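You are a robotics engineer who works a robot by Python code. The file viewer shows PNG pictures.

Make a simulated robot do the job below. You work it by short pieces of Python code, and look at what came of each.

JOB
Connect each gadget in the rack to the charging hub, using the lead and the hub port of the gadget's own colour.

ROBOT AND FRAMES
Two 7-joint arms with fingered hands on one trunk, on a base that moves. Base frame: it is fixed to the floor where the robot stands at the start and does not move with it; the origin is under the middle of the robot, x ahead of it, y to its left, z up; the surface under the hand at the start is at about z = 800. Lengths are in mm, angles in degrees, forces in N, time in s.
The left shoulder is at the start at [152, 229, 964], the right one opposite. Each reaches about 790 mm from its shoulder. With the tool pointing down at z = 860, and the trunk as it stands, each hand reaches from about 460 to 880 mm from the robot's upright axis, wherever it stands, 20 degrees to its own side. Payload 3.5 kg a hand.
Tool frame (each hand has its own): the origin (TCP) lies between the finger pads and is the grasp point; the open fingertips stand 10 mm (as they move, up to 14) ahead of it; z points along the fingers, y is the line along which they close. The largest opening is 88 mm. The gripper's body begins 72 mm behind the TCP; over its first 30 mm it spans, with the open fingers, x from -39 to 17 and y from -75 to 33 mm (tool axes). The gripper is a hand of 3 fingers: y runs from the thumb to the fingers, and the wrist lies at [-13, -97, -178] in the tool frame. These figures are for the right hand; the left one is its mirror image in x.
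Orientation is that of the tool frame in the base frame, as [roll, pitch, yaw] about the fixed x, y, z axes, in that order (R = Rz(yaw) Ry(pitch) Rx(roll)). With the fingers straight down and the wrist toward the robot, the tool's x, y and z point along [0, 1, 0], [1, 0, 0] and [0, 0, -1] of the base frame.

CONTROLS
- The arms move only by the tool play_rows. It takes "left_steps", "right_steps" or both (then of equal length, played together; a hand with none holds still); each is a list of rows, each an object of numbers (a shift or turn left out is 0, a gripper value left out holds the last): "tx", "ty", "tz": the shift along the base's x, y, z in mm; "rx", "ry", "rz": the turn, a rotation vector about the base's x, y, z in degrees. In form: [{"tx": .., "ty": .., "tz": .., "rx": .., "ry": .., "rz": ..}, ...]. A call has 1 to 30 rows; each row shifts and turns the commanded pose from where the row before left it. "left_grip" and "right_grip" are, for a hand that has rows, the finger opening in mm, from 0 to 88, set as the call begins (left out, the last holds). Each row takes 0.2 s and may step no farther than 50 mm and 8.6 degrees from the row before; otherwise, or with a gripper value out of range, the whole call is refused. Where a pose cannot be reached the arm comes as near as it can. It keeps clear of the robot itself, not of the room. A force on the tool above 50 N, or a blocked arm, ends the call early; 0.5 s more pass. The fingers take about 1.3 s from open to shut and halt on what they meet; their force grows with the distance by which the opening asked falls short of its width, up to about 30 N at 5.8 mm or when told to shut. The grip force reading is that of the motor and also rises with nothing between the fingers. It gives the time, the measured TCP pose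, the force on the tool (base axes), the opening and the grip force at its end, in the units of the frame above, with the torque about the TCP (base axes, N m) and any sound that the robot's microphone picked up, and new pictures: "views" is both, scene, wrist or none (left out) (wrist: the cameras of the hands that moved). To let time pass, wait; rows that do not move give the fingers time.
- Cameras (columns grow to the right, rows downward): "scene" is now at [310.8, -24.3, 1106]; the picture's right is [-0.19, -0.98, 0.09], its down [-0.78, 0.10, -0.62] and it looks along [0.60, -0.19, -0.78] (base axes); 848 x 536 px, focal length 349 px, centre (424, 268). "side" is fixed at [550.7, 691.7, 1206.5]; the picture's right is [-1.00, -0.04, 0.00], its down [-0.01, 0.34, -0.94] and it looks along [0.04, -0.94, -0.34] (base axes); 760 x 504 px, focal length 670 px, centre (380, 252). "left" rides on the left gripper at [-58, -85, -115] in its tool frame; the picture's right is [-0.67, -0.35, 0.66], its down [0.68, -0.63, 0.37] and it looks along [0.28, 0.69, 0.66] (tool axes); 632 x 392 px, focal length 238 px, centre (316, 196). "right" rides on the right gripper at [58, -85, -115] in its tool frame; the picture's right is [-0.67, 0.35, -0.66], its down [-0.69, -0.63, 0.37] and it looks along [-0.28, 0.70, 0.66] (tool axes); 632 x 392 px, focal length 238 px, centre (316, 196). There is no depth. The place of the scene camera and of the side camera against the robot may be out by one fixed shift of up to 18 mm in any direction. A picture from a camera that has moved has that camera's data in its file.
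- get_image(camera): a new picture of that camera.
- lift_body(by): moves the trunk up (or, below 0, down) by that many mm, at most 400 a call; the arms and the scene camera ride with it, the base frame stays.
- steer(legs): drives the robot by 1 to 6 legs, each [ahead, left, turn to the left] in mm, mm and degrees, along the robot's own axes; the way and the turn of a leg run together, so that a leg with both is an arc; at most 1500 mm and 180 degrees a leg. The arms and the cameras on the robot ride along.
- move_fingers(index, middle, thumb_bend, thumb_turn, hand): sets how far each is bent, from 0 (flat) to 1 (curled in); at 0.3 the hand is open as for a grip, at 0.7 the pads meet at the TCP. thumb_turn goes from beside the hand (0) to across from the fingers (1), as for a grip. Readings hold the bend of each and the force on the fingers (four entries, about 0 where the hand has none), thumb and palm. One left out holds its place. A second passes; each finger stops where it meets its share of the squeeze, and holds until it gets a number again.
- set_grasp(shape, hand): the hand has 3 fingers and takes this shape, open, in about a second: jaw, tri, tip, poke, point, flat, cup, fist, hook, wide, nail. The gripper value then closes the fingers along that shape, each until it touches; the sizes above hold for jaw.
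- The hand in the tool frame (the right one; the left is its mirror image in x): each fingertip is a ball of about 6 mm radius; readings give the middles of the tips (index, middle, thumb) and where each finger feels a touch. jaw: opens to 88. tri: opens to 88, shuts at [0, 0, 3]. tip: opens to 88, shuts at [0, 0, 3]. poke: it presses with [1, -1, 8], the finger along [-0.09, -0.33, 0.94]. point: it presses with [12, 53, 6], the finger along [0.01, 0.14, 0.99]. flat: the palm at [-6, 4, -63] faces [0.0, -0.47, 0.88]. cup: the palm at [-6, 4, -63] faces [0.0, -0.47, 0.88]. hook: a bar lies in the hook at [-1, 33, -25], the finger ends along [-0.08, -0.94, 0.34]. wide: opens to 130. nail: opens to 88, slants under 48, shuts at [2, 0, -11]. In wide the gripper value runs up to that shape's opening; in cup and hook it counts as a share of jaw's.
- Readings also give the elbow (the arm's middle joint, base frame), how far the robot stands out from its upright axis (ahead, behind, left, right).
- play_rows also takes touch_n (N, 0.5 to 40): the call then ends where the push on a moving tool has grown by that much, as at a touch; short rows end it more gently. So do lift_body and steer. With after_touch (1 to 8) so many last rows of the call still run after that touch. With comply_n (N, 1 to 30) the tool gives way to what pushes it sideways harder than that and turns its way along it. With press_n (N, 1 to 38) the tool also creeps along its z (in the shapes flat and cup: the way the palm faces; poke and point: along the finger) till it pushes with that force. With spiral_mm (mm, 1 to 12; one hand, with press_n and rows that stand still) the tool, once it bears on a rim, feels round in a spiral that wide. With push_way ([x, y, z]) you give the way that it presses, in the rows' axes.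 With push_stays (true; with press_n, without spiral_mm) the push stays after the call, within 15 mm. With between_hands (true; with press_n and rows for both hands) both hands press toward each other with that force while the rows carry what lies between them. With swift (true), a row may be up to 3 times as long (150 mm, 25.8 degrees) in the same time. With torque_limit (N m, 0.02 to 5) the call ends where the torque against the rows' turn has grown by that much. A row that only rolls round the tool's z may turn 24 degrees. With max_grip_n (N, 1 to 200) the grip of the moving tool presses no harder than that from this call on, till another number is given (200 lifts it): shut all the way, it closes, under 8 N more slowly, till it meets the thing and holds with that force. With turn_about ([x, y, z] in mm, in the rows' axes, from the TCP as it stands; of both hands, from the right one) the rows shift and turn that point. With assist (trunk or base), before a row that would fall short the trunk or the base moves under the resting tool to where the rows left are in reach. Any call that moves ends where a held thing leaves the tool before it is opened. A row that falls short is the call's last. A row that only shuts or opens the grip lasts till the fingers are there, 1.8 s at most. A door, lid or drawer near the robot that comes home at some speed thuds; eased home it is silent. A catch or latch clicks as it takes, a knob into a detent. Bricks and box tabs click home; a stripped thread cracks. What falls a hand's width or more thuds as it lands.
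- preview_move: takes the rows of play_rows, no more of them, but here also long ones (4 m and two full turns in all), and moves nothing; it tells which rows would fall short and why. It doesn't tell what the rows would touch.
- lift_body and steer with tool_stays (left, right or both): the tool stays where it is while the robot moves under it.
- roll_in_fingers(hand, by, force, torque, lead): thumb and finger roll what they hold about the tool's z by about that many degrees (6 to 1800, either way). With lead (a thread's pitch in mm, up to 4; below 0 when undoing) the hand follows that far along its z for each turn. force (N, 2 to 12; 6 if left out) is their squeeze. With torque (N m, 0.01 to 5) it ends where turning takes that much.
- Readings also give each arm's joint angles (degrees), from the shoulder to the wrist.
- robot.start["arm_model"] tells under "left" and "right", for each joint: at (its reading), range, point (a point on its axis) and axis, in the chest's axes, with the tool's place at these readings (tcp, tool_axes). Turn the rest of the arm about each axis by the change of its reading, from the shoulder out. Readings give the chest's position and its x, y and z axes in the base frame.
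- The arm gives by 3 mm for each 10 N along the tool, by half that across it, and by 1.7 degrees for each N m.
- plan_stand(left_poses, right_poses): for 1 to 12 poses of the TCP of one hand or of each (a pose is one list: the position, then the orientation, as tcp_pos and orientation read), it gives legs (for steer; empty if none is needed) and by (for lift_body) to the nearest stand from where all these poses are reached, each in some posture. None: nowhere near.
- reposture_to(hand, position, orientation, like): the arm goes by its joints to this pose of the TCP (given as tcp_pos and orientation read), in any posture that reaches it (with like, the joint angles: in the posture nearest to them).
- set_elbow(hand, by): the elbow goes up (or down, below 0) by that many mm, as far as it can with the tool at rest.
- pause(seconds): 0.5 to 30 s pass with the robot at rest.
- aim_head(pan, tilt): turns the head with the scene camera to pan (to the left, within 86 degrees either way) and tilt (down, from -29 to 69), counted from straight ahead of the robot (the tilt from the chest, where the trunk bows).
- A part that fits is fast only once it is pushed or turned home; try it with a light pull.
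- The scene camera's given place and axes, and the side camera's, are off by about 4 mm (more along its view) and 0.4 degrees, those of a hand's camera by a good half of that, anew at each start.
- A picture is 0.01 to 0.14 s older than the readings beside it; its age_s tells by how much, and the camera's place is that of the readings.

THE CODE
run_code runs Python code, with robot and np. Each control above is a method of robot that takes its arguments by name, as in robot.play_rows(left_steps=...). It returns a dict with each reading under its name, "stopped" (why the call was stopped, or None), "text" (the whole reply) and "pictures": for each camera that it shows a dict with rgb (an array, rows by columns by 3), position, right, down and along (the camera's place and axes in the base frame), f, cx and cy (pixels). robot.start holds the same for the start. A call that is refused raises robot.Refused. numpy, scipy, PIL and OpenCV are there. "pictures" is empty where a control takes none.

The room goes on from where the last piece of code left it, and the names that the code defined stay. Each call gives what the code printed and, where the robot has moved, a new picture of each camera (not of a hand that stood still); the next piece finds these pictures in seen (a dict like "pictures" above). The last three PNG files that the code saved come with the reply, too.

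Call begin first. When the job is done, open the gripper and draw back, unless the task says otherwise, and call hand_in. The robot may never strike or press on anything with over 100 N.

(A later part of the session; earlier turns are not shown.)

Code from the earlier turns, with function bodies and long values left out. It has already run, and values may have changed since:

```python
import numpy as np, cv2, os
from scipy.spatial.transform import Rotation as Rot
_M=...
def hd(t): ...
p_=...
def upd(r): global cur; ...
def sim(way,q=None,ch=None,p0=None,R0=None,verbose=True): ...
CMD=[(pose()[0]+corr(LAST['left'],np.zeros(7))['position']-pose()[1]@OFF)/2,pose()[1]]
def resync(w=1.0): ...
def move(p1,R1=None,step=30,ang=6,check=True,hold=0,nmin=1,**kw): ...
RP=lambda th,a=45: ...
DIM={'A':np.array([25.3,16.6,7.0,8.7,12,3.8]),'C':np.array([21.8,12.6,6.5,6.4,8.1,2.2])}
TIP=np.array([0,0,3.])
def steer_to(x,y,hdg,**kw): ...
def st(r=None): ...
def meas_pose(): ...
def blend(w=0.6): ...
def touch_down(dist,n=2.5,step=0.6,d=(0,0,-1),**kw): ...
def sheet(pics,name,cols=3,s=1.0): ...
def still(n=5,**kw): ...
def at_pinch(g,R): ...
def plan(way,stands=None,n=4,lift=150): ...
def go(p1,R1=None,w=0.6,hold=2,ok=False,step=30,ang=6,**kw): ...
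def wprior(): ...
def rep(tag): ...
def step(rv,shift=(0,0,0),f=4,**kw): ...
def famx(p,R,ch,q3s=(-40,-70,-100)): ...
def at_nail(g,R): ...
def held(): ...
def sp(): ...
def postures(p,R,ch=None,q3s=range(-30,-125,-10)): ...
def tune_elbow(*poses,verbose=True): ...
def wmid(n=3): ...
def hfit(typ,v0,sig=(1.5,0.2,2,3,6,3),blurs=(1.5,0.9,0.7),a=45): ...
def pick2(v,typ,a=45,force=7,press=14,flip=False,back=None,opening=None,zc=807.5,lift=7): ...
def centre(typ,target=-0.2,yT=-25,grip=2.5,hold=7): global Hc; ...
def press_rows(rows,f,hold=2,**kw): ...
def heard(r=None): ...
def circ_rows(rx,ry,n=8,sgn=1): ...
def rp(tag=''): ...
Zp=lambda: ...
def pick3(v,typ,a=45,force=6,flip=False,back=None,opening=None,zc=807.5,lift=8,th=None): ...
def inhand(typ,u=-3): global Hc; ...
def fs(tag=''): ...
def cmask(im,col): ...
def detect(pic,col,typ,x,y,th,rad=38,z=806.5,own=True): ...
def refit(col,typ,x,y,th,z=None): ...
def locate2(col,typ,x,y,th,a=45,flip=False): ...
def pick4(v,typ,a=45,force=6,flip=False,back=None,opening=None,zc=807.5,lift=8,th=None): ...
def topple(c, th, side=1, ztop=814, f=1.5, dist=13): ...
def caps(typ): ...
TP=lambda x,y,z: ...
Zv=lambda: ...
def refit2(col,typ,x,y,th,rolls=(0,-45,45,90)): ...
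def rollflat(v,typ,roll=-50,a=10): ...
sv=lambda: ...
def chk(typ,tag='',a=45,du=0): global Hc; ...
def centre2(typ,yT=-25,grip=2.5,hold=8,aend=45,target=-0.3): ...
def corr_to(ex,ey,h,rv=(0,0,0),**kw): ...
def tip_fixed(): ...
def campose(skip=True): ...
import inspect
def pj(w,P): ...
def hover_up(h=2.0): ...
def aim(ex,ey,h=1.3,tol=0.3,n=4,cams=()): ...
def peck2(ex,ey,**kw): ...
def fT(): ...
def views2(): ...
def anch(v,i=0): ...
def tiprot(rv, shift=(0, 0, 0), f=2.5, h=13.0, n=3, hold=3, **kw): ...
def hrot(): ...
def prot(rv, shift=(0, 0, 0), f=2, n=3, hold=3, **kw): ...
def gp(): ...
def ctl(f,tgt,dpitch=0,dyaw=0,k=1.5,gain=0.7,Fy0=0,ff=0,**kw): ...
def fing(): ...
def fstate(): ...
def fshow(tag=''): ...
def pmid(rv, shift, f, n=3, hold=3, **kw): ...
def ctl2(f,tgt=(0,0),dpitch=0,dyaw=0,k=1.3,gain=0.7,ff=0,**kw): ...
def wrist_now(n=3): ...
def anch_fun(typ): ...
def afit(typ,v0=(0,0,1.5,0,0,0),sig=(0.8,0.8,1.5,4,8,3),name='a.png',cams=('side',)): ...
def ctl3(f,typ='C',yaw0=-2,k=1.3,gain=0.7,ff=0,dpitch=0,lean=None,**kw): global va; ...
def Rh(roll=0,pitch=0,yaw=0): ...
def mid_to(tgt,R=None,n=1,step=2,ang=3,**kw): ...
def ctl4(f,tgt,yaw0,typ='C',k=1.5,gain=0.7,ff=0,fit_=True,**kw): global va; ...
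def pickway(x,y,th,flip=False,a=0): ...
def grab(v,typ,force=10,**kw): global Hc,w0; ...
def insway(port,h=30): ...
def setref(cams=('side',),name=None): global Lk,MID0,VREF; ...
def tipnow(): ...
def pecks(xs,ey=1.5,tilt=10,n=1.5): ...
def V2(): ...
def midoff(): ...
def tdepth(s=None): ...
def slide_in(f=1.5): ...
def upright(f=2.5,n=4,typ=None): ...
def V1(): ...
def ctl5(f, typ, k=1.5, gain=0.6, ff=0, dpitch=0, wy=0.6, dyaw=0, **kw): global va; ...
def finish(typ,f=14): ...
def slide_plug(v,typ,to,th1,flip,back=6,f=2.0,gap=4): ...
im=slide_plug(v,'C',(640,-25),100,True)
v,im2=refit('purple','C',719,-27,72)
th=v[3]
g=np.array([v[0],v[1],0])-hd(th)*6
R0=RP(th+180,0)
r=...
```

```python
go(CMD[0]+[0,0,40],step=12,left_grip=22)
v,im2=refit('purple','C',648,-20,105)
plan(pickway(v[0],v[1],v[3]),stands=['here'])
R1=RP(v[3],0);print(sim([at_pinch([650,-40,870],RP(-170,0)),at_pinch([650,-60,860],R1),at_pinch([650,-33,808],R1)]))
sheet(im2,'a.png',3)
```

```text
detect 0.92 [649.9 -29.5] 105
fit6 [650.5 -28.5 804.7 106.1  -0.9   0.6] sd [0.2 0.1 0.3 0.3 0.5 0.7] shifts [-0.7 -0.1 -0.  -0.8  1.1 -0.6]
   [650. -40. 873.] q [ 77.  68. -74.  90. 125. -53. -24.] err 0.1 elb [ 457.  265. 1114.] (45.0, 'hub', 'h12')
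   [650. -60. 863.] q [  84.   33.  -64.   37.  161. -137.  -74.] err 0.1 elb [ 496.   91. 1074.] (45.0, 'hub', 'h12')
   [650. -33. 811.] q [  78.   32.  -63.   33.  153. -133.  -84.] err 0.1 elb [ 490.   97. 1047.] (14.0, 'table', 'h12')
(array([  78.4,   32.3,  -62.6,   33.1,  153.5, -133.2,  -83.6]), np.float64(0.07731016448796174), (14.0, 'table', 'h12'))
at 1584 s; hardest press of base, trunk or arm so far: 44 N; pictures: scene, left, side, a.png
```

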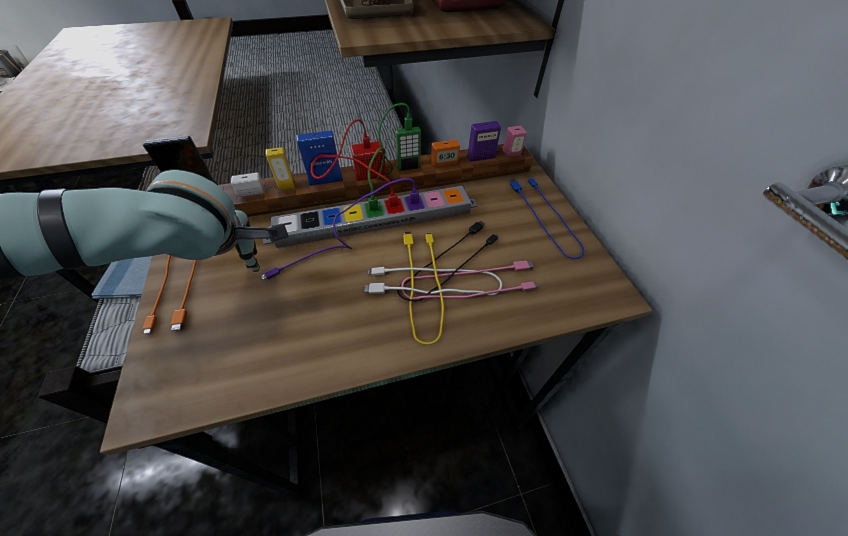

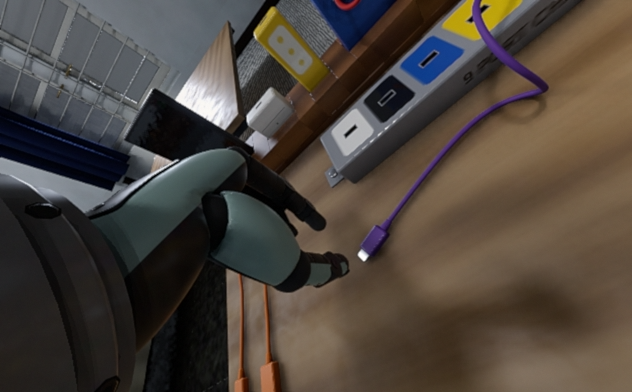

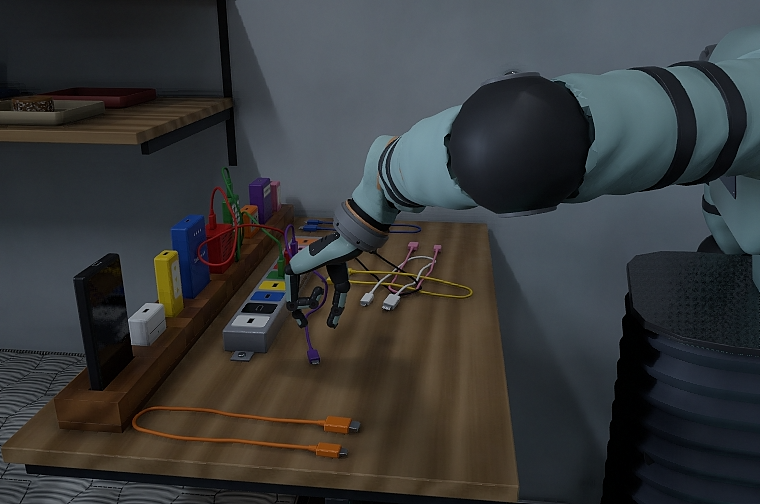

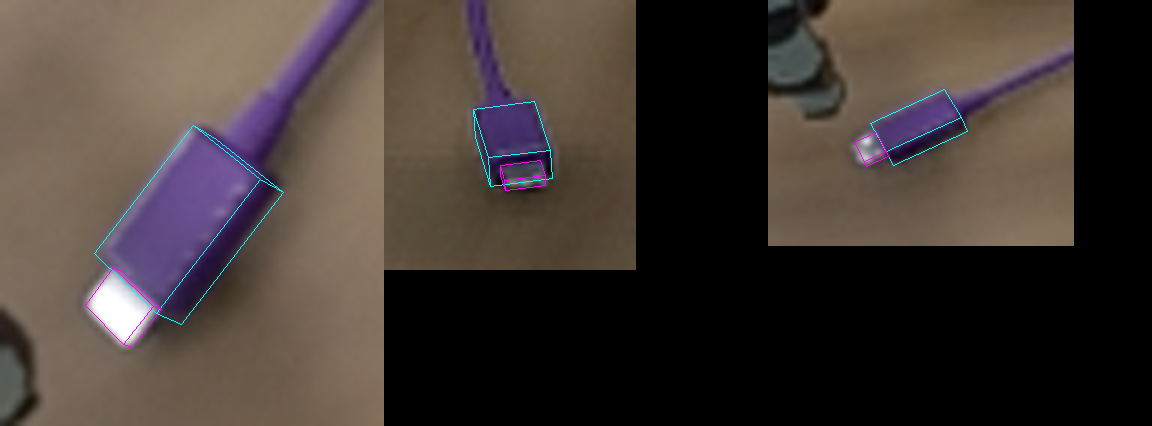

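```python
steer_to(90,-85,-15,tool_stays='left')
go(*at_pinch([640,-50,875],RP(-170,0)));go(*at_pinch([655,-70,860],RP(-254,0)))
v,im2=refit('purple','C',v[0],v[1],v[3]);st()
grab(v,'C');sheet(im2+[Zv()],'a.png',4)
```

```text
steer None [87.8, -88.8, -14.8] [561.0, 243.0, 503.0, 370.0]
detect 0.92 [652.4 -28.2] 106.1286376437517
fit6 [651.  -28.8 802.7 105.4  -0.9   1.4] sd [0.1 0.1 0.4 0.3 0.6 0.7] shifts [-0.9 -0.5  0.8 -0.5  1.1  0. ]
t 1593.5 stop None dev [ 0.5  0.4 -0.5] [-0.1 -0.  -0. ] F [0.4, 0.1, -0.4] [-0.09, -0.05, -0.15] w 18.3 gf 0.0 ff [0.0, 0.0, 0.0, 0.0, 0.1, 0.0] q [  82.   38.  -66.   52.  160. -128.  -71.] 
down: pinch z 808.6 [0.01, 0.43, -0.12] [0.0, 0.0, 0.1, 0.0, 0.1, 0.0]
shut t 1603.2 ff 9.9 9.9 gf 9.9 w 7.1 tips [-0.3, 9.3, 3.0] [0.0, -11.2, 2.2] bend [0.66, 1.0, 0.66, 1.0]
[-0.28, -0.08, -0.12]
lifted t 1604.5 ff 10.0 10.0 gf 9.6 w 7.1 tips [-0.3, 9.3, 3.0] [0.0, -11.2, 2.2] bend [0.66, 1.0, 0.66, 1.0]
hand [ 0.4 -0.2 -4.3 -2.  -5.4 -2.2] [[-0.3, 9.3, 3.0], [6.8, -2.3, -48.7], [0.0, -11.2, 2.2]]
at 1605 s; hardest press of base, trunk or arm so far: 44 N; pictures: scene, right, left, side, a.png
```

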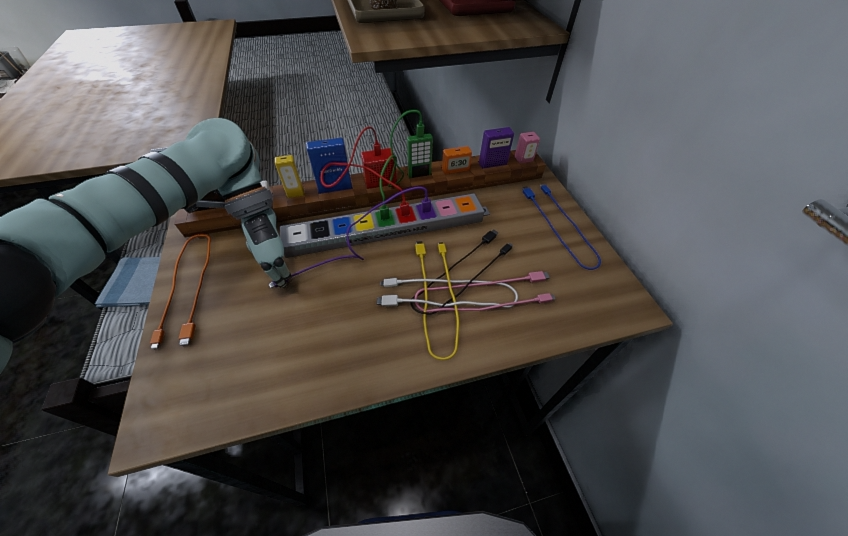

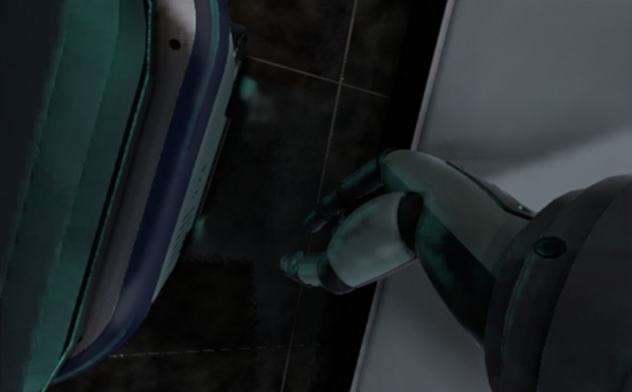

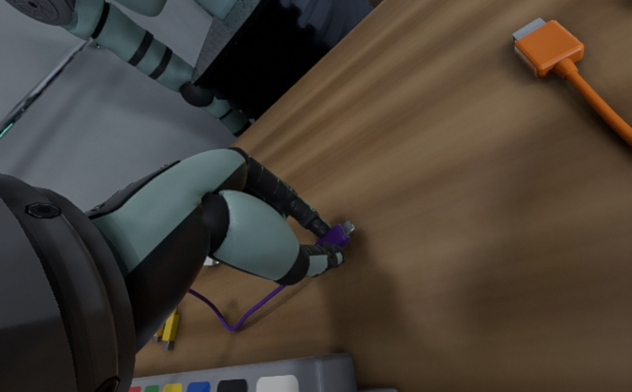

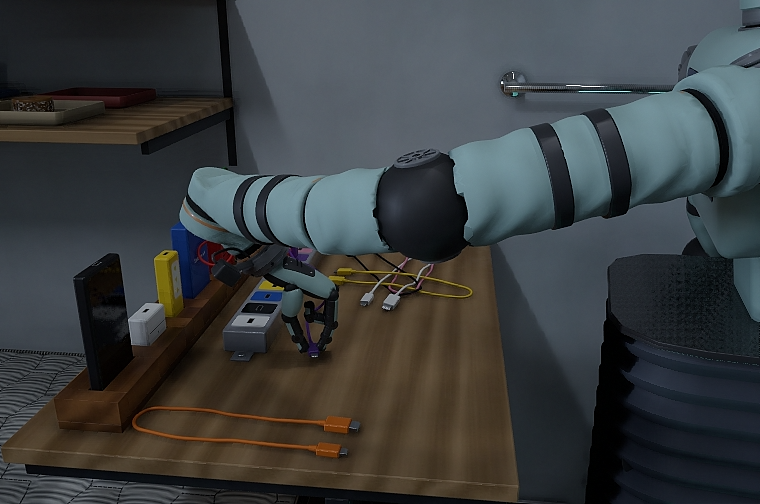

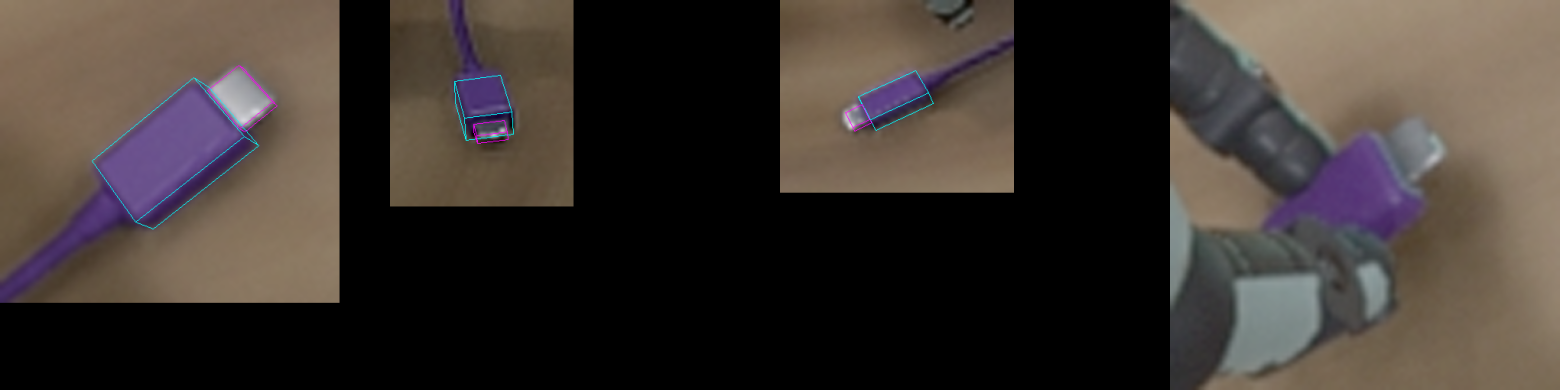

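```python
def settle_down(R,fmin=0.9):
    for i in range(3):
        if cur['left_mean force'][2]>fmin: break
        move(CMD[0]+[0,0,-0.6],step=1,hold=3,check=False,views='wrist')
    zz=(meas_pose()[0]+R@TIP)[2];print('down: pinch z %.1f'%zz,cur['left_mean force'],cur['left_finger forces']);return zz
def pick4(v,typ,a=0,force=10,flip=False,back=None,opening=None,zc=807.5,lift=8,th=None,hover=22):
    th=v[3] if th is None else th;g=np.array([v[0],v[1],zc])-hd(v[3])*(DIM[typ][0]/2+1.5 if back is None else back)
    R=RP(th+(180 if flip else 0),a)
    go(*at_pinch(g+[0,0,hover],R),left_grip=opening or DIM[typ][1]+10,max_grip_n=200)
    go(*at_pinch(g+[0,0,7],R),step=6,w=0.4);go(*at_pinch(g+[0,0,3],R),step=2,w=0.3)
    r=touch_down(8,n=2,step=0.5);still(3);zz=settle_down(R)
    if zz>809.5: raise RuntimeError('fingers stand on something')
    still(10,left_grip=0,max_grip_n=force);still(2);fs('shut')
    blend(0.7)
    go(CMD[0]+[0,0,lift],step=3,w=0.5);fs('lifted')
    if cur['left_finger forces'][0]<1.5: raise RuntimeError('nothing held')
touch_down(10,n=1.2,step=0.8);still(5,left_grip=22,max_grip_n=200);go(CMD[0]+[0,0,20],step=8)
v,im2=refit('purple','C',v[0],v[1],v[3])
grab(v,'C',force=8);sheet(im2+[Zv()],'a.png',4)
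```

```text
detect 0.5 [659.5 -28.3] 55.38180778158565
fit6 [658.5 -30.1 803.1  55.4 -10.7 -13. ] sd [0.3 0.3 0.5 0.9 0.8 2. ] shifts [-0.1  0.1 -0.2  0.3 -0.   0.2]
down: pinch z 809.3 [0.46, -0.23, 0.05] [0.0, 0.0, 0.1, 0.0, 0.1, 0.1]
shut t 1624.8 ff 4.6 4.0 gf 6.8 w 2.7 tips [-1.7, 2.3, 3.2] [-1.3, -7.1, 2.1] bend [0.71, 1.0, 0.68, 1.0]
lifted t 1625.8 ff 6.1 5.1 gf 8.0 w 2.6 tips [-1.2, 3.3, 3.2] [-1.3, -7.1, 2.1] bend [0.71, 1.0, 0.68, 1.0]
hand [-1.6 -1.7 -2.1 -0.8  0.4 -0.5] [[-1.2, 3.3, 3.2], [6.4, -1.4, -48.8], [-1.3, -7.1, 2.1]]
at 1626 s; hardest press of base, trunk or arm so far: 44 N; pictures: scene, left, side, a.png
```

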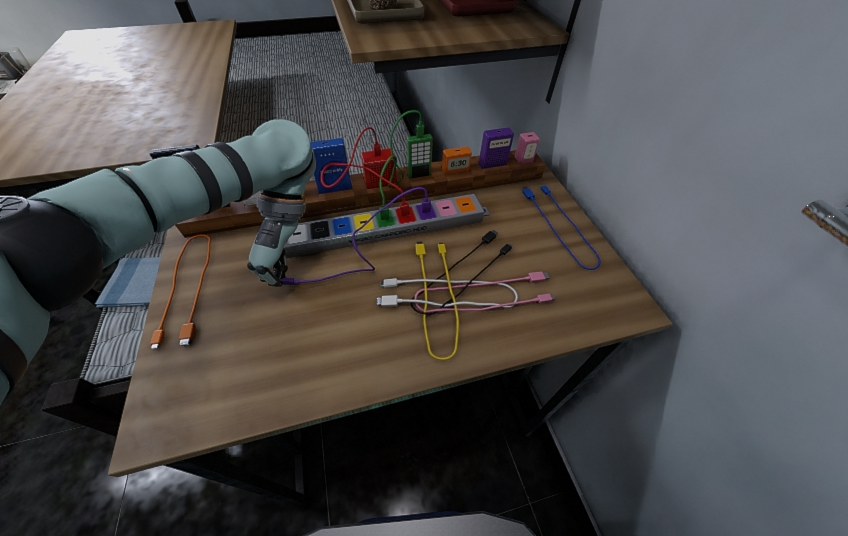

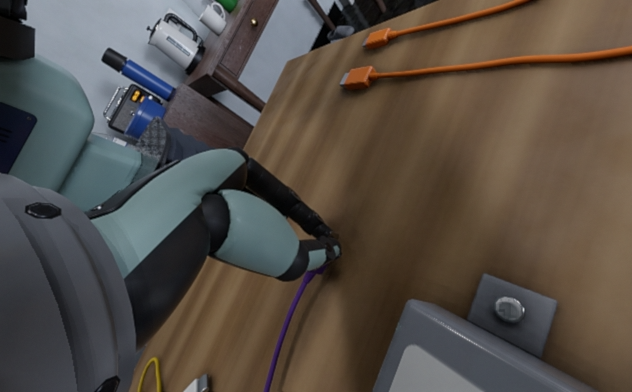

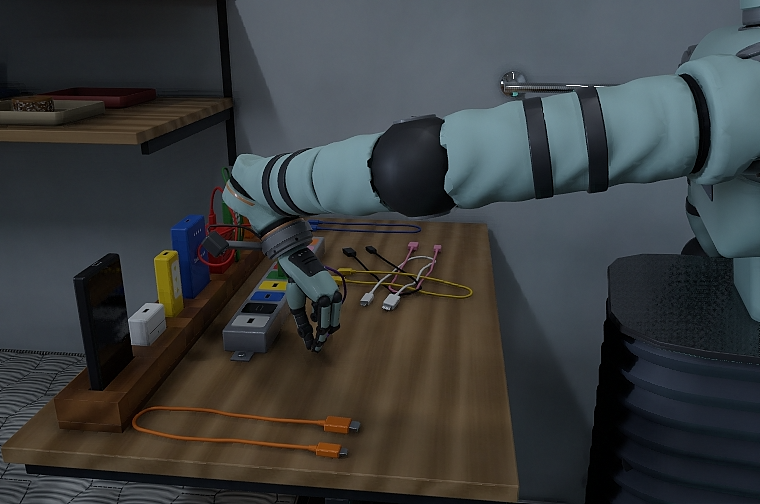

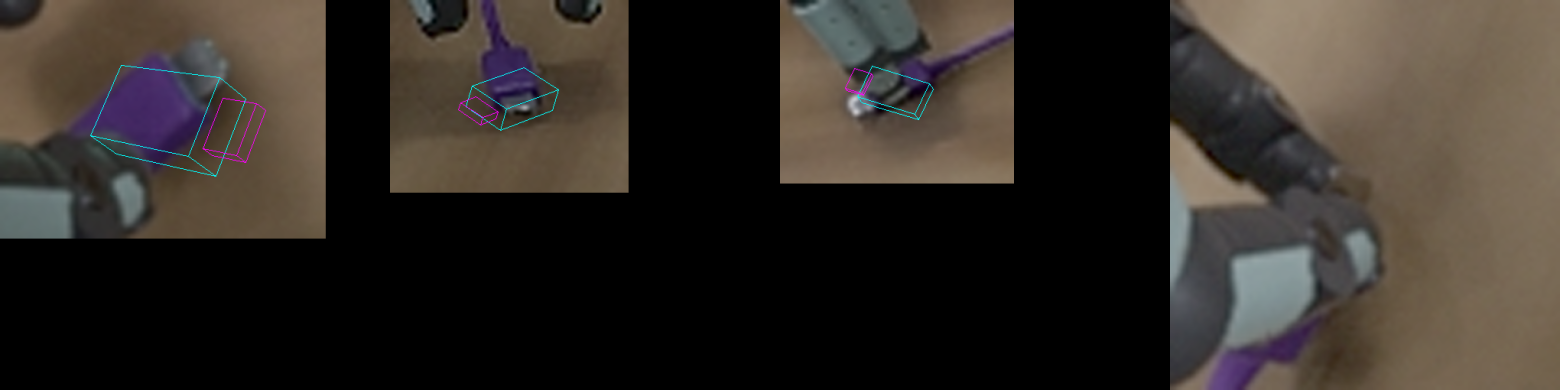

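```python
src=inspect.getsource(detect).replace("print('detect',round(float(best[0]),2),best[1][:2].round(1),best[2]);return","globals()['DSC']=float(best[0]);print('detect',round(float(best[0]),2),best[1][:2].round(1),best[2]);return");exec(src)
go(CMD[0]+[0,0,-5],step=2,ok=True);still(5,left_grip=24,max_grip_n=200);go(CMD[0]+[0,0,40],step=8)
go(*at_pinch([660,-85,856],RP(-254,0)))
v,im2=refit2('purple','C',648,-32,95);sheet(im2,'a.png',3)
```

```text
Traceback (most recent call last):
  File "code225", line 3, in <module>
    go(*at_pinch([660,-85,856],RP(-254,0)))
    ~~^^^^^^^^^^^^^^^^^^^^^^^^^^^^^^^^^^^^^
  File "code80", line 12, in go
    r=move(p0+(p1-p0)*i/k,Rot.from_rotvec(rv*i/k).as_matrix()@R0,step=step,ang=ang,hold=hold if i==k else 0,views='wrist' if i==k else 'none',**kw)
  File "code20", line 24, in move
    if not pv_ok(pv): raise RuntimeError('preview: '+pv['text'][:500])
                      ^^^^^^^^^^^^^^^^^^^^^^^^^^^^^^^^^^^^^^^^^^^^^^^^
RuntimeError: preview: left hand would fall short: row 2 (row 2: joint 5 at its end (1 is at the shoulder); short by 3.0 mm and 2.0 degrees; another posture of the arm reaches the last pose; with assist the robot looks for a place from which the rows are in reach)
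left fingertips at the last pose, as now bent (base frame): [[638.0, -59.0, 854.0], [657.0, -69.0, 897.0], [674.0, -65.0, 855.0]]
at 1631 s; hardest press of base, trunk or arm so far: 44 N; pictures: scene, left, side
```

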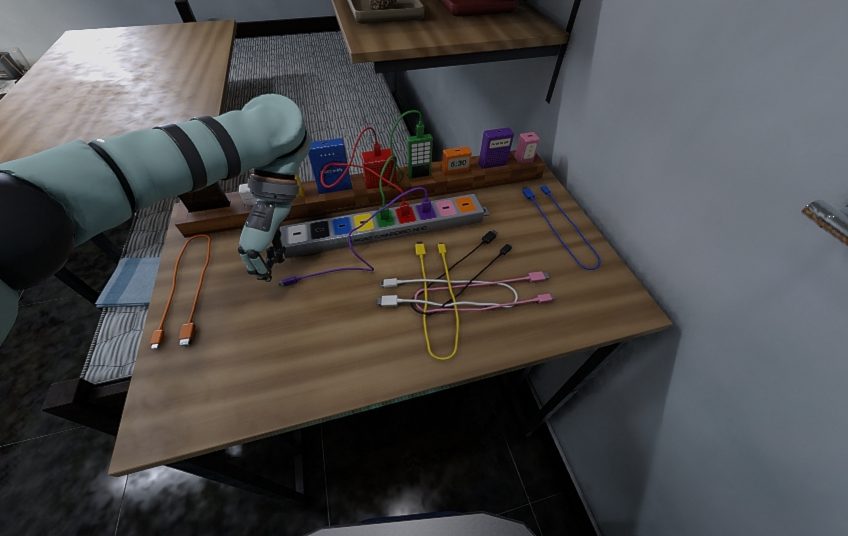

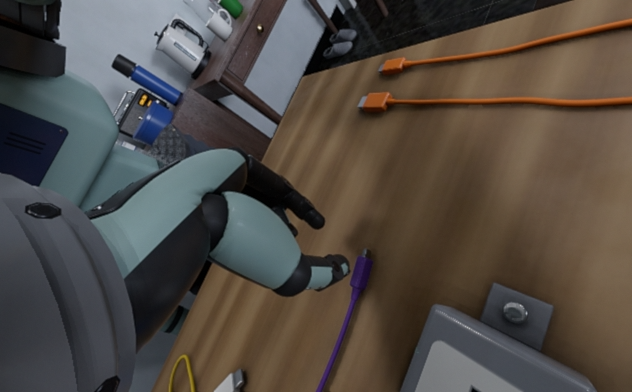

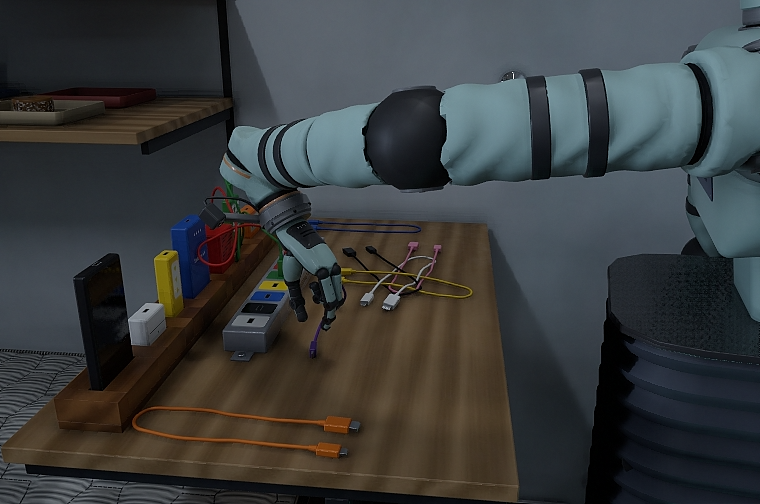

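```python
print(cur['left_joint angles'],_M['left']['rg'].T)
r=upd(robot.set_elbow(hand='left',by=-40));print(cur['left_joint angles'],cur['left_elbow'])
print(sim([at_pinch([650,-75,870],RP(-230,0))]))
go(*at_pinch([645,-75,865],RP(-240,0)),ang=4);st()
v,im2=refit2('purple','C',652,-42,98);sheet(im2,'a.png',3)
```

```text
[89.2, 34.6, -82.6, 55.2, 163.4, -146.6, -101.1] [[ -66.  -23. -147.    2. -164. -164. -172.]
 [ 170.  147.  147.  144.  164.  164.  172.]]
[88.1, 34.5, -79.9, 55.2, 163.7, -149.5, -98.3] [533.4, 103.2, 1091.2]
   [650. -75. 873.] q [  71.   40.  -45.   64.  144. -119.  -49.] err 15.3 elb [ 515.  165. 1035.] (43.4, 'hub', 'h11')
(array([  70.9,   40. ,  -45.4,   64.1,  143.9, -119.5,  -49.2]), np.float64(15.252784986350298), (43.4, 'hub', 'h11'))
Traceback (most recent call last):
  File "code226", line 4, in <module>
    go(*at_pinch([645,-75,865],RP(-240,0)),ang=4);st()
    ~~^^^^^^^^^^^^^^^^^^^^^^^^^^^^^^^^^^^^^^^^^^^
  File "code80", line 12, in go
    r=move(p0+(p1-p0)*i/k,Rot.from_rotvec(rv*i/k).as_matrix()@R0,step=step,ang=ang,hold=hold if i==k else 0,views='wrist' if i==k else 'none',**kw)
  File "code20", line 24, in move
    if not pv_ok(pv): raise RuntimeError('preview: '+pv['text'][:500])
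                      ^^^^^^^^^^^^^^^^^^^^^^^^^^^^^^^^^^^^^^^^^^^^^^^^
RuntimeError: preview: left hand would fall short: row 2, 4 (row 2: joint 5 at its end (1 is at the shoulder); short by 4.0 mm and 4.0 degrees; another posture of the arm reaches the last pose; with assist the robot looks for a place from which the rows are in reach)
left fingertips at the last pose, as now bent (base frame): [[631.0, -47.0, 856.0], [650.0, -58.0, 899.0], [668.0, -55.0, 857.0]]
at 1632 s; hardest press of base, trunk or arm so far: 44 N; pictures: scene, side
```

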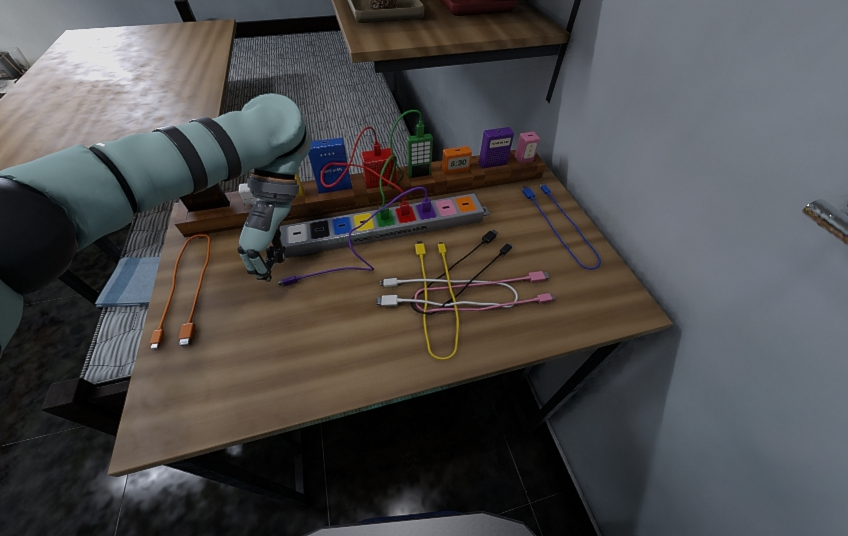

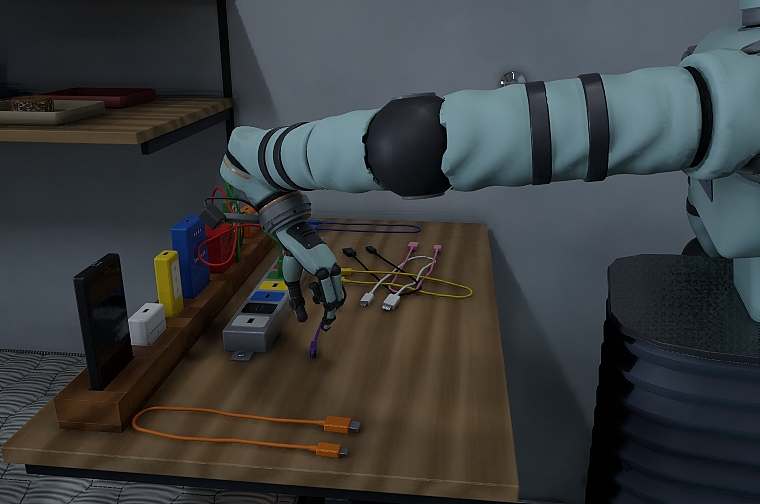

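```python
move(*at_pinch([645,-60,880],RP(-275,0)),ang=4,check=False,hold=2,views='wrist');print(cur['left_joint angles']);resync()
move(*at_pinch([645,-75,870],RP(-240,0)),ang=4,check=False,hold=2,views='wrist');print(cur['left_joint angles']);resync()
go(*at_pinch([650,-80,858],RP(-245,0)),ang=4);st()
v,im2=refit2('purple','C',652,-42,98);sheet(im2,'a.png',3)
```

```text
[87.9, 34.9, -79.3, 55.5, 163.5, -148.2, -97.7]
[87.8, 35.2, -79.0, 54.5, 163.5, -146.4, -96.3]
Traceback (most recent call last):
  File "code227", line 3, in <module>
    go(*at_pinch([650,-80,858],RP(-245,0)),ang=4);st()
    ~~^^^^^^^^^^^^^^^^^^^^^^^^^^^^^^^^^^^^^^^^^^^
  File "code80", line 12, in go
    r=move(p0+(p1-p0)*i/k,Rot.from_rotvec(rv*i/k).as_matrix()@R0,step=step,ang=ang,hold=hold if i==k else 0,views='wrist' if i==k else 'none',**kw)
  File "code20", line 24, in move
    if not pv_ok(pv): raise RuntimeError('preview: '+pv['text'][:500])
                      ^^^^^^^^^^^^^^^^^^^^^^^^^^^^^^^^^^^^^^^^^^^^^^^^
RuntimeError: preview: left hand would fall short: row 2 (row 2: joint 5 at its end (1 is at the shoulder); short by 4.0 mm and 4.0 degrees; another posture of the arm reaches the last pose; with assist the robot looks for a place from which the rows are in reach)
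left fingertips at the last pose, as now bent (base frame): [[633.0, -60.0, 856.0], [654.0, -68.0, 899.0], [670.0, -61.0, 857.0]]
at 1633 s; hardest press of base, trunk or arm so far: 44 N; pictures: scene, left, side
```

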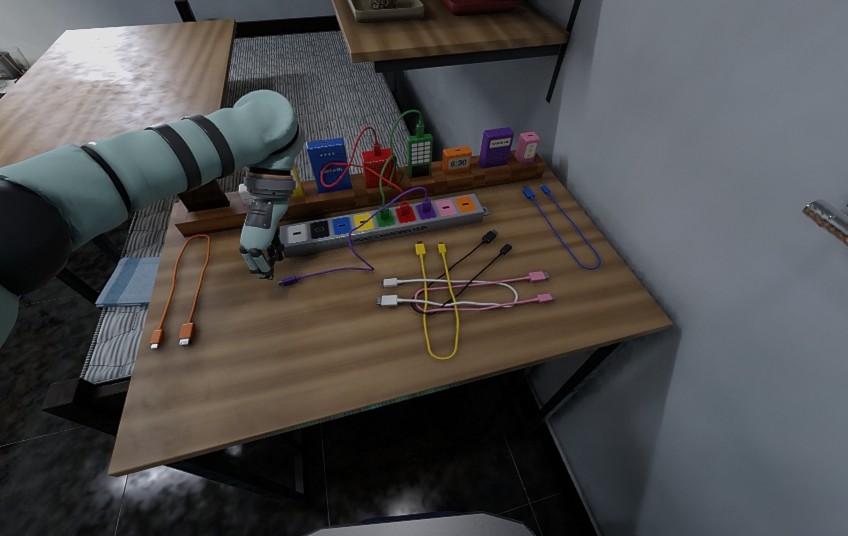

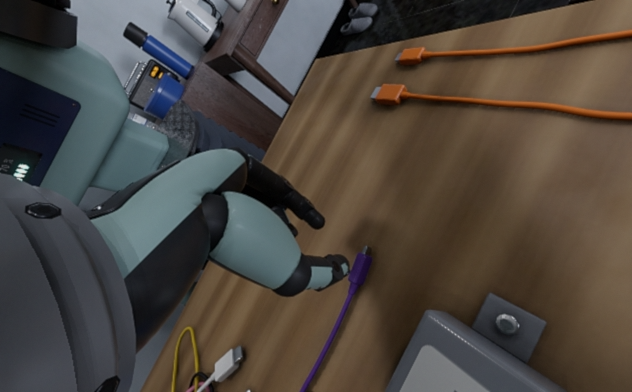

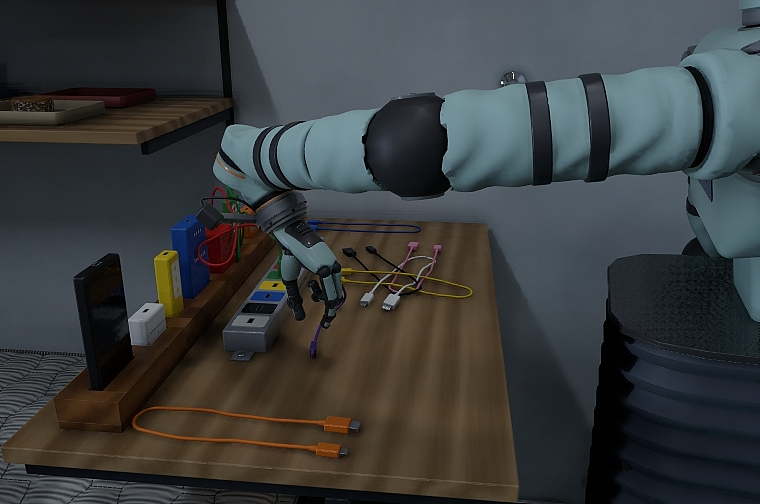

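```python
def repost(p,R,like=None):
    e=Rot.from_matrix(R).as_euler('xyz',degrees=True);kw={} if like is None else dict(like=[float(x) for x in like])
    r=upd(robot.reposture_to(hand='left',position=[float(x) for x in p],orientation=[float(x) for x in e],**kw));resync();print('repost',r['stopped'],r['left_joint angles'],r['left_elbow']);return r
move(CMD[0]+[-10,10,30],check=False,hold=1,step=10);resync();print(CMD[0],cur['left_joint angles'])
repost(*at_pinch([645,-70,890],RP(-235,0)),like=[76,45,-55,62,150,-115,-55])
go(*at_pinch([650,-80,858],RP(-245,0)),ang=4);st()
v,im2=refit2('purple','C',652,-42,98);sheet(im2,'a.png',3)
```

```text
[652.9 -40.1 858.3] [88.0, 35.7, -79.2, 55.2, 163.8, -146.5, -96.1]
repost None [76.9, 44.9, -56.1, 66.6, 152.3, -117.2, -53.7] [519.1, 174.8, 1071.9]
t 1635.6 stop None dev [ 0.3  0.2 -2. ] [-0.3  0.1  0.1] F [0.2, -0.5, -0.2] [0.36, -0.22, -0.3] w 26.4 gf 0.0 ff [0.0, 0.0, 0.1, 0.1, 0.0, 0.1] q [  77.   37.  -57.   56.  152. -124.  -63.] 
detect 0.74 [652.4 -43.5] 98
  roll0 0 iou 0.571 [652.6 -44.1 803.9  94.   -1.9 -11.3]
  roll0 -45 iou 0.674 [653.2 -44.1 804.3  97.    3.2 -49. ]
  roll0 45 iou 0.542 [650.8 -44.1 805.5  99.6  -2.4  49.3]
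  roll0 90 iou 0.674 [652.4 -43.  806.3  97.7  -1.2  98. ]
at 1636 s; hardest press of base, trunk or arm so far: 44 N; pictures: scene, left, side, a.png
```

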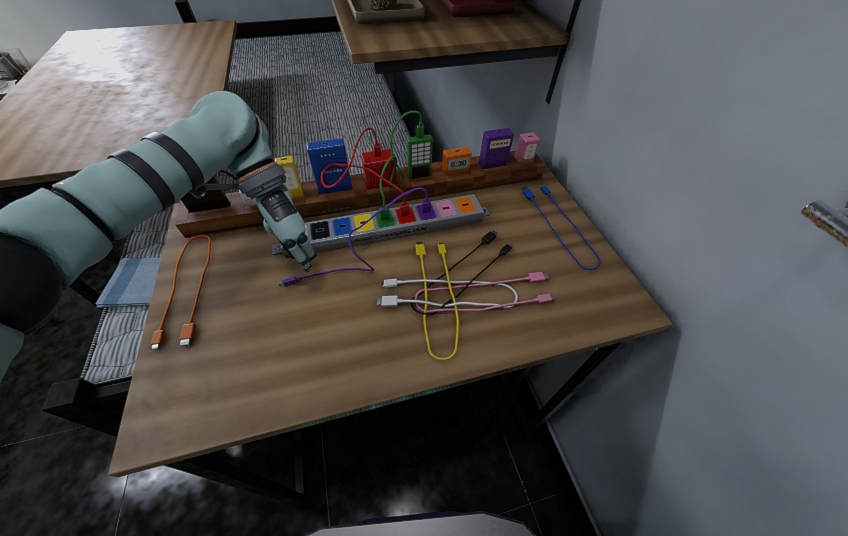

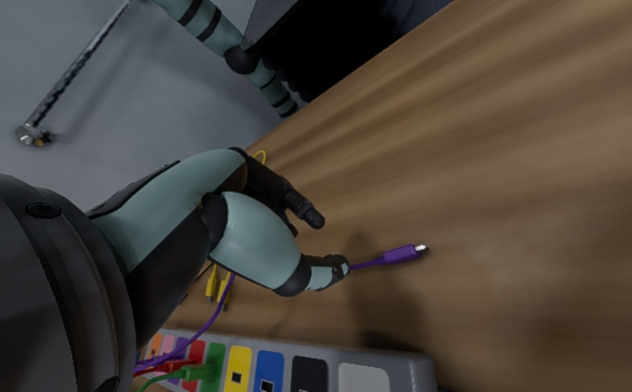

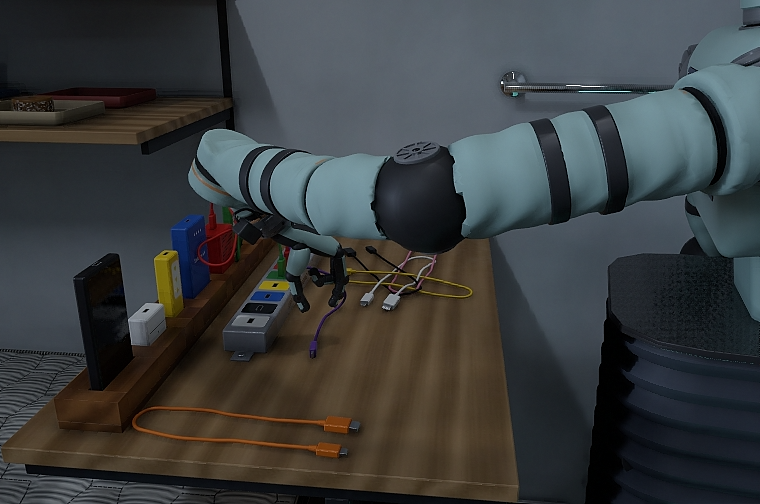

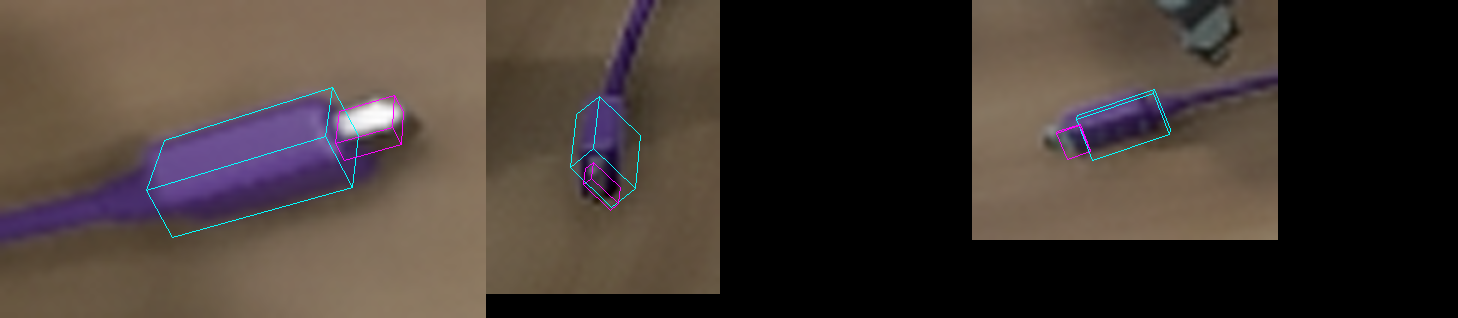

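```python
v=np.array([652.4,-43,806.3,97.7,0,90.])
im=rollflat(v,'C',roll=-55)
go(*at_pinch([650,-85,858],RP(-245,0)),ang=4,left_grip=22);st()
v,im2=refit2('purple','C',652,-42,98,rolls=(0,-45,45,90));sheet(im+im2,'a.png',3)
```

```text
(np.float64(0.16202523818073056), (-2.7, 'table', 'h12'))
shut t 1644.0 ff 5.7 5.7 gf 6.2 w 6.2 tips [-1.1, 7.0, 2.2] [-0.1, -9.0, 2.5] bend [0.68, 1.0, 0.67, 1.0]
 t 1649.8 ff 5.6 5.7 gf 5.9 w 6.2 tips [-1.1, 7.0, 2.2] [-0.1, -9.0, 2.5] bend [0.68, 1.0, 0.67, 1.0]
down [654.4 -55.3 812.1]
t 1663.3 stop None dev [-0.6 -0.5 -0.6] [-0.2 -0.   0.2] F [0.0, -0.4, -1.1] [-0.01, -0.05, -0.14] w 20.0 gf 0.1 ff [0.0, 0.0, 0.1, 0.0, 0.0, 0.1] q [  77.   36.  -55.   56.  151. -125.  -62.] 
detect 0.9 [658.6 -45.2] 98
  roll0 0 iou 0.716 [658.1 -45.9 803.9  99.2   1.3   5.8]
  roll0 -45 iou 0.653 [657.4 -46.9 802.8  99.4  -0.1 -30.3]
  roll0 45 iou 0.735 [658.1 -46.  805.2 100.2  -2.1  43.4]
  roll0 90 iou 0.732 [658.  -45.9 804.8  98.7   0.8  66.8]
at 1663 s; hardest press of base, trunk or arm so far: 44 N; pictures: scene, left, side, a.png
```

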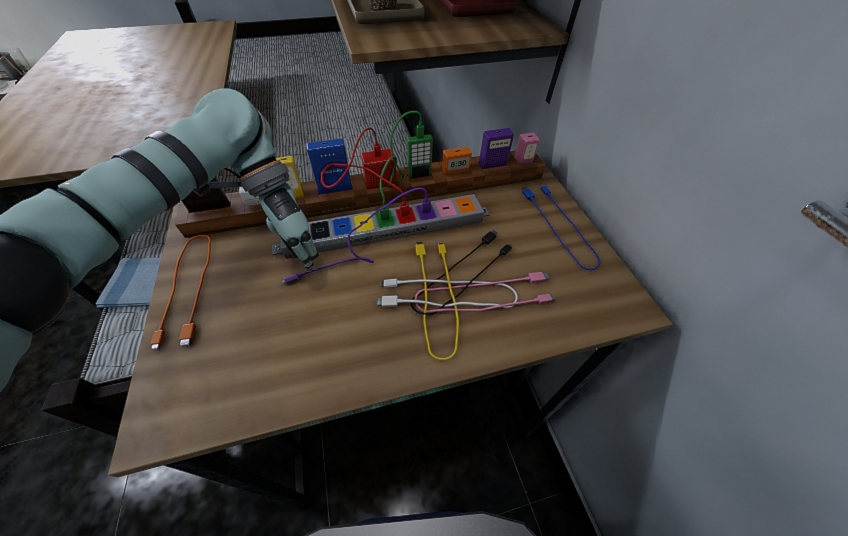

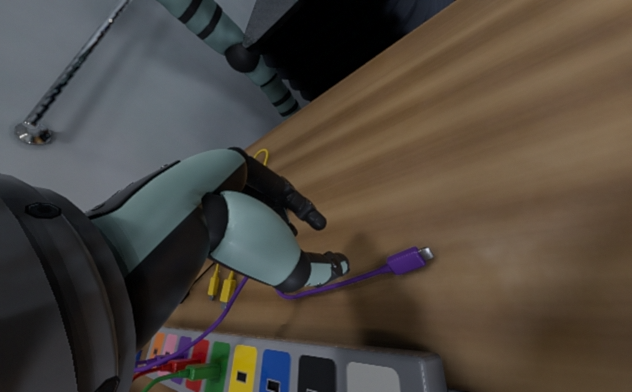

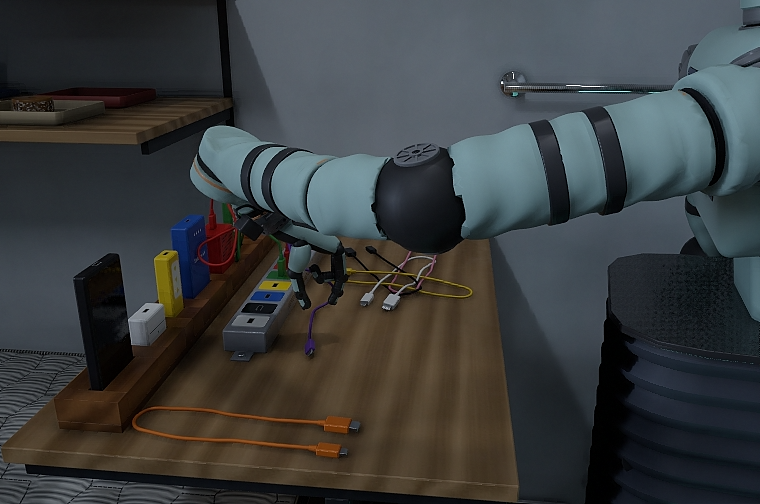

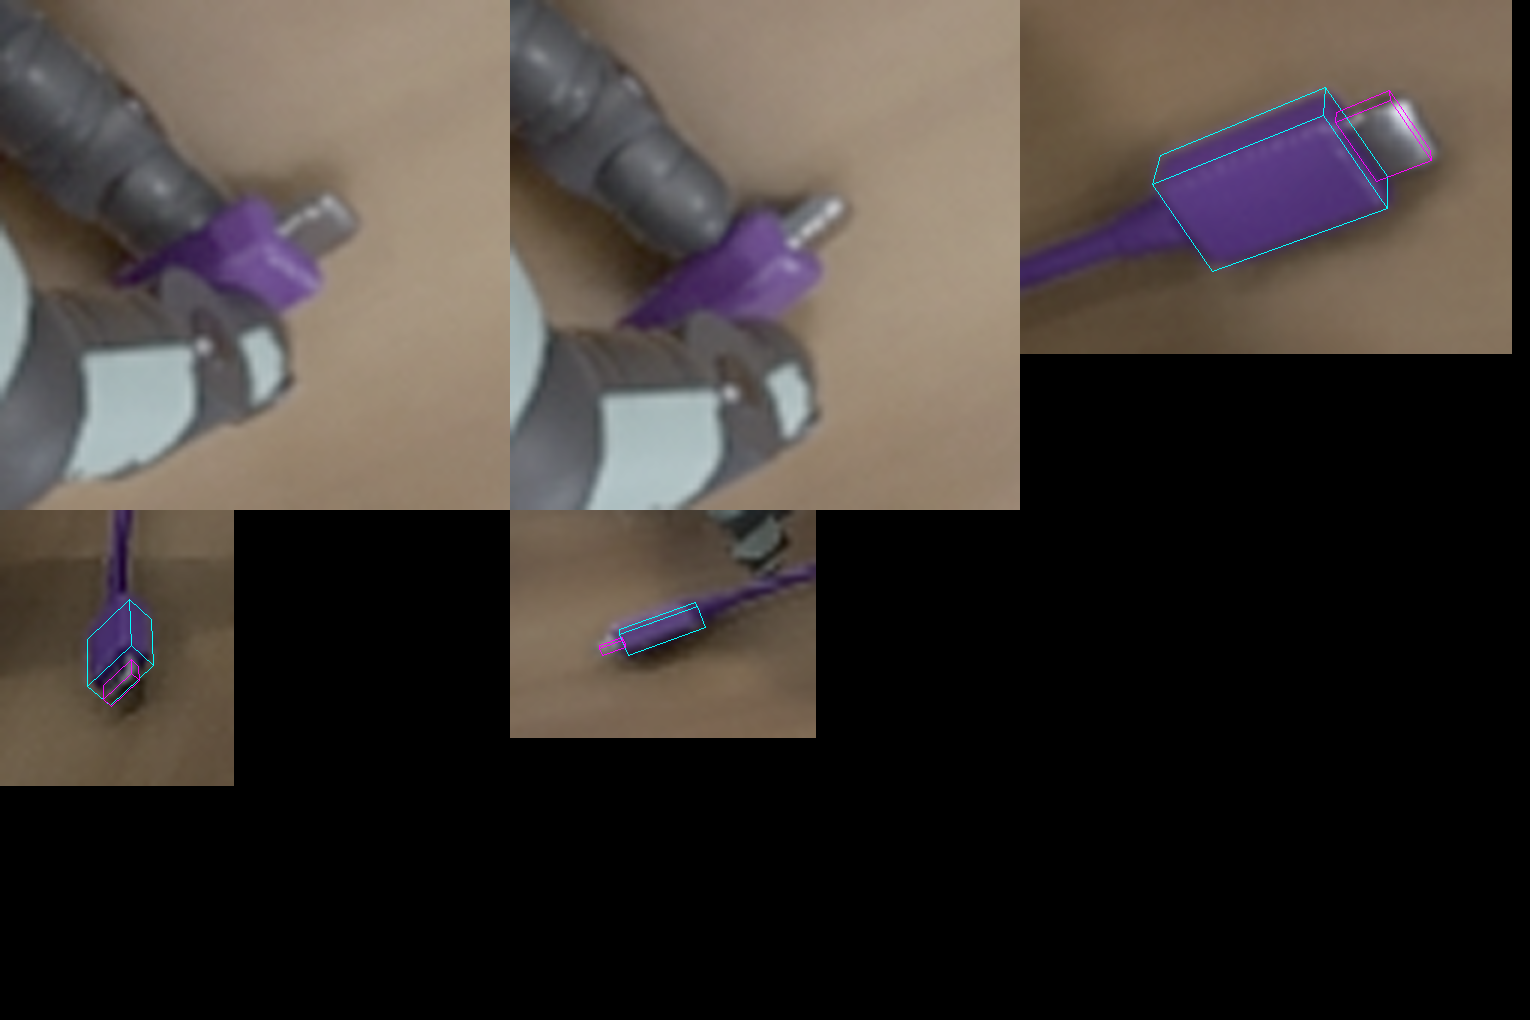

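```python
def flatten(v,typ,side,dist=8,f=1.5):
    th=v[3];c=np.array([v[0],v[1],0])-hd(th)*DIM[typ][0]/2;l=hd(th+90)*side;c=c+l*1.0
    ty=th-90
    while ty<-250: ty+=180
    while ty>-70: ty-=180
    R=RP(ty,0)
    go(*at_pinch([c[0],c[1],858],R),step=15,left_grip=3,max_grip_n=200);still(3)
    go(*at_pinch([c[0],c[1],824],R),step=8)
    r=touch_down(14,n=1.2,step=0.6);print('touch at',(meas_pose()[0]+R@TIP)[2])
    n=int(dist/1.3);r=press_rows([dict(tx=float(l[0]*1.3),ty=float(l[1]*1.3))]*n,f,hold=6);print('end at',(meas_pose()[0]+R@TIP)[2],r['stopped']);im=[Zv()];still(1);blend(1.0)
    for k in range(2): go(CMD[0]+[0,0,5],step=1.5,ok=True,w=0,hold=0)
    go(CMD[0]+[0,0,38],step=12,ok=True,left_grip=22);return im
im=flatten(np.array([658,-46,805,100]),'C',+1)
v,im2=refit2('purple','C',655,-46,100,rolls=(0,45));sheet(im+im2,'a.png',4)
```

```text
touch at 823.09782350751
end at 816.8978235075101 None
detect 0.92 [657.5 -49.2] 105
  roll0 0 iou 0.697 [657.5 -48.8 804.4 100.8   3.5   8.5]
  roll0 45 iou 0.739 [657.8 -48.9 807.6 103.   -2.1  37.2]
at 1678 s; hardest press of base, trunk or arm so far: 44 N; pictures: scene, left, side, a.png
```

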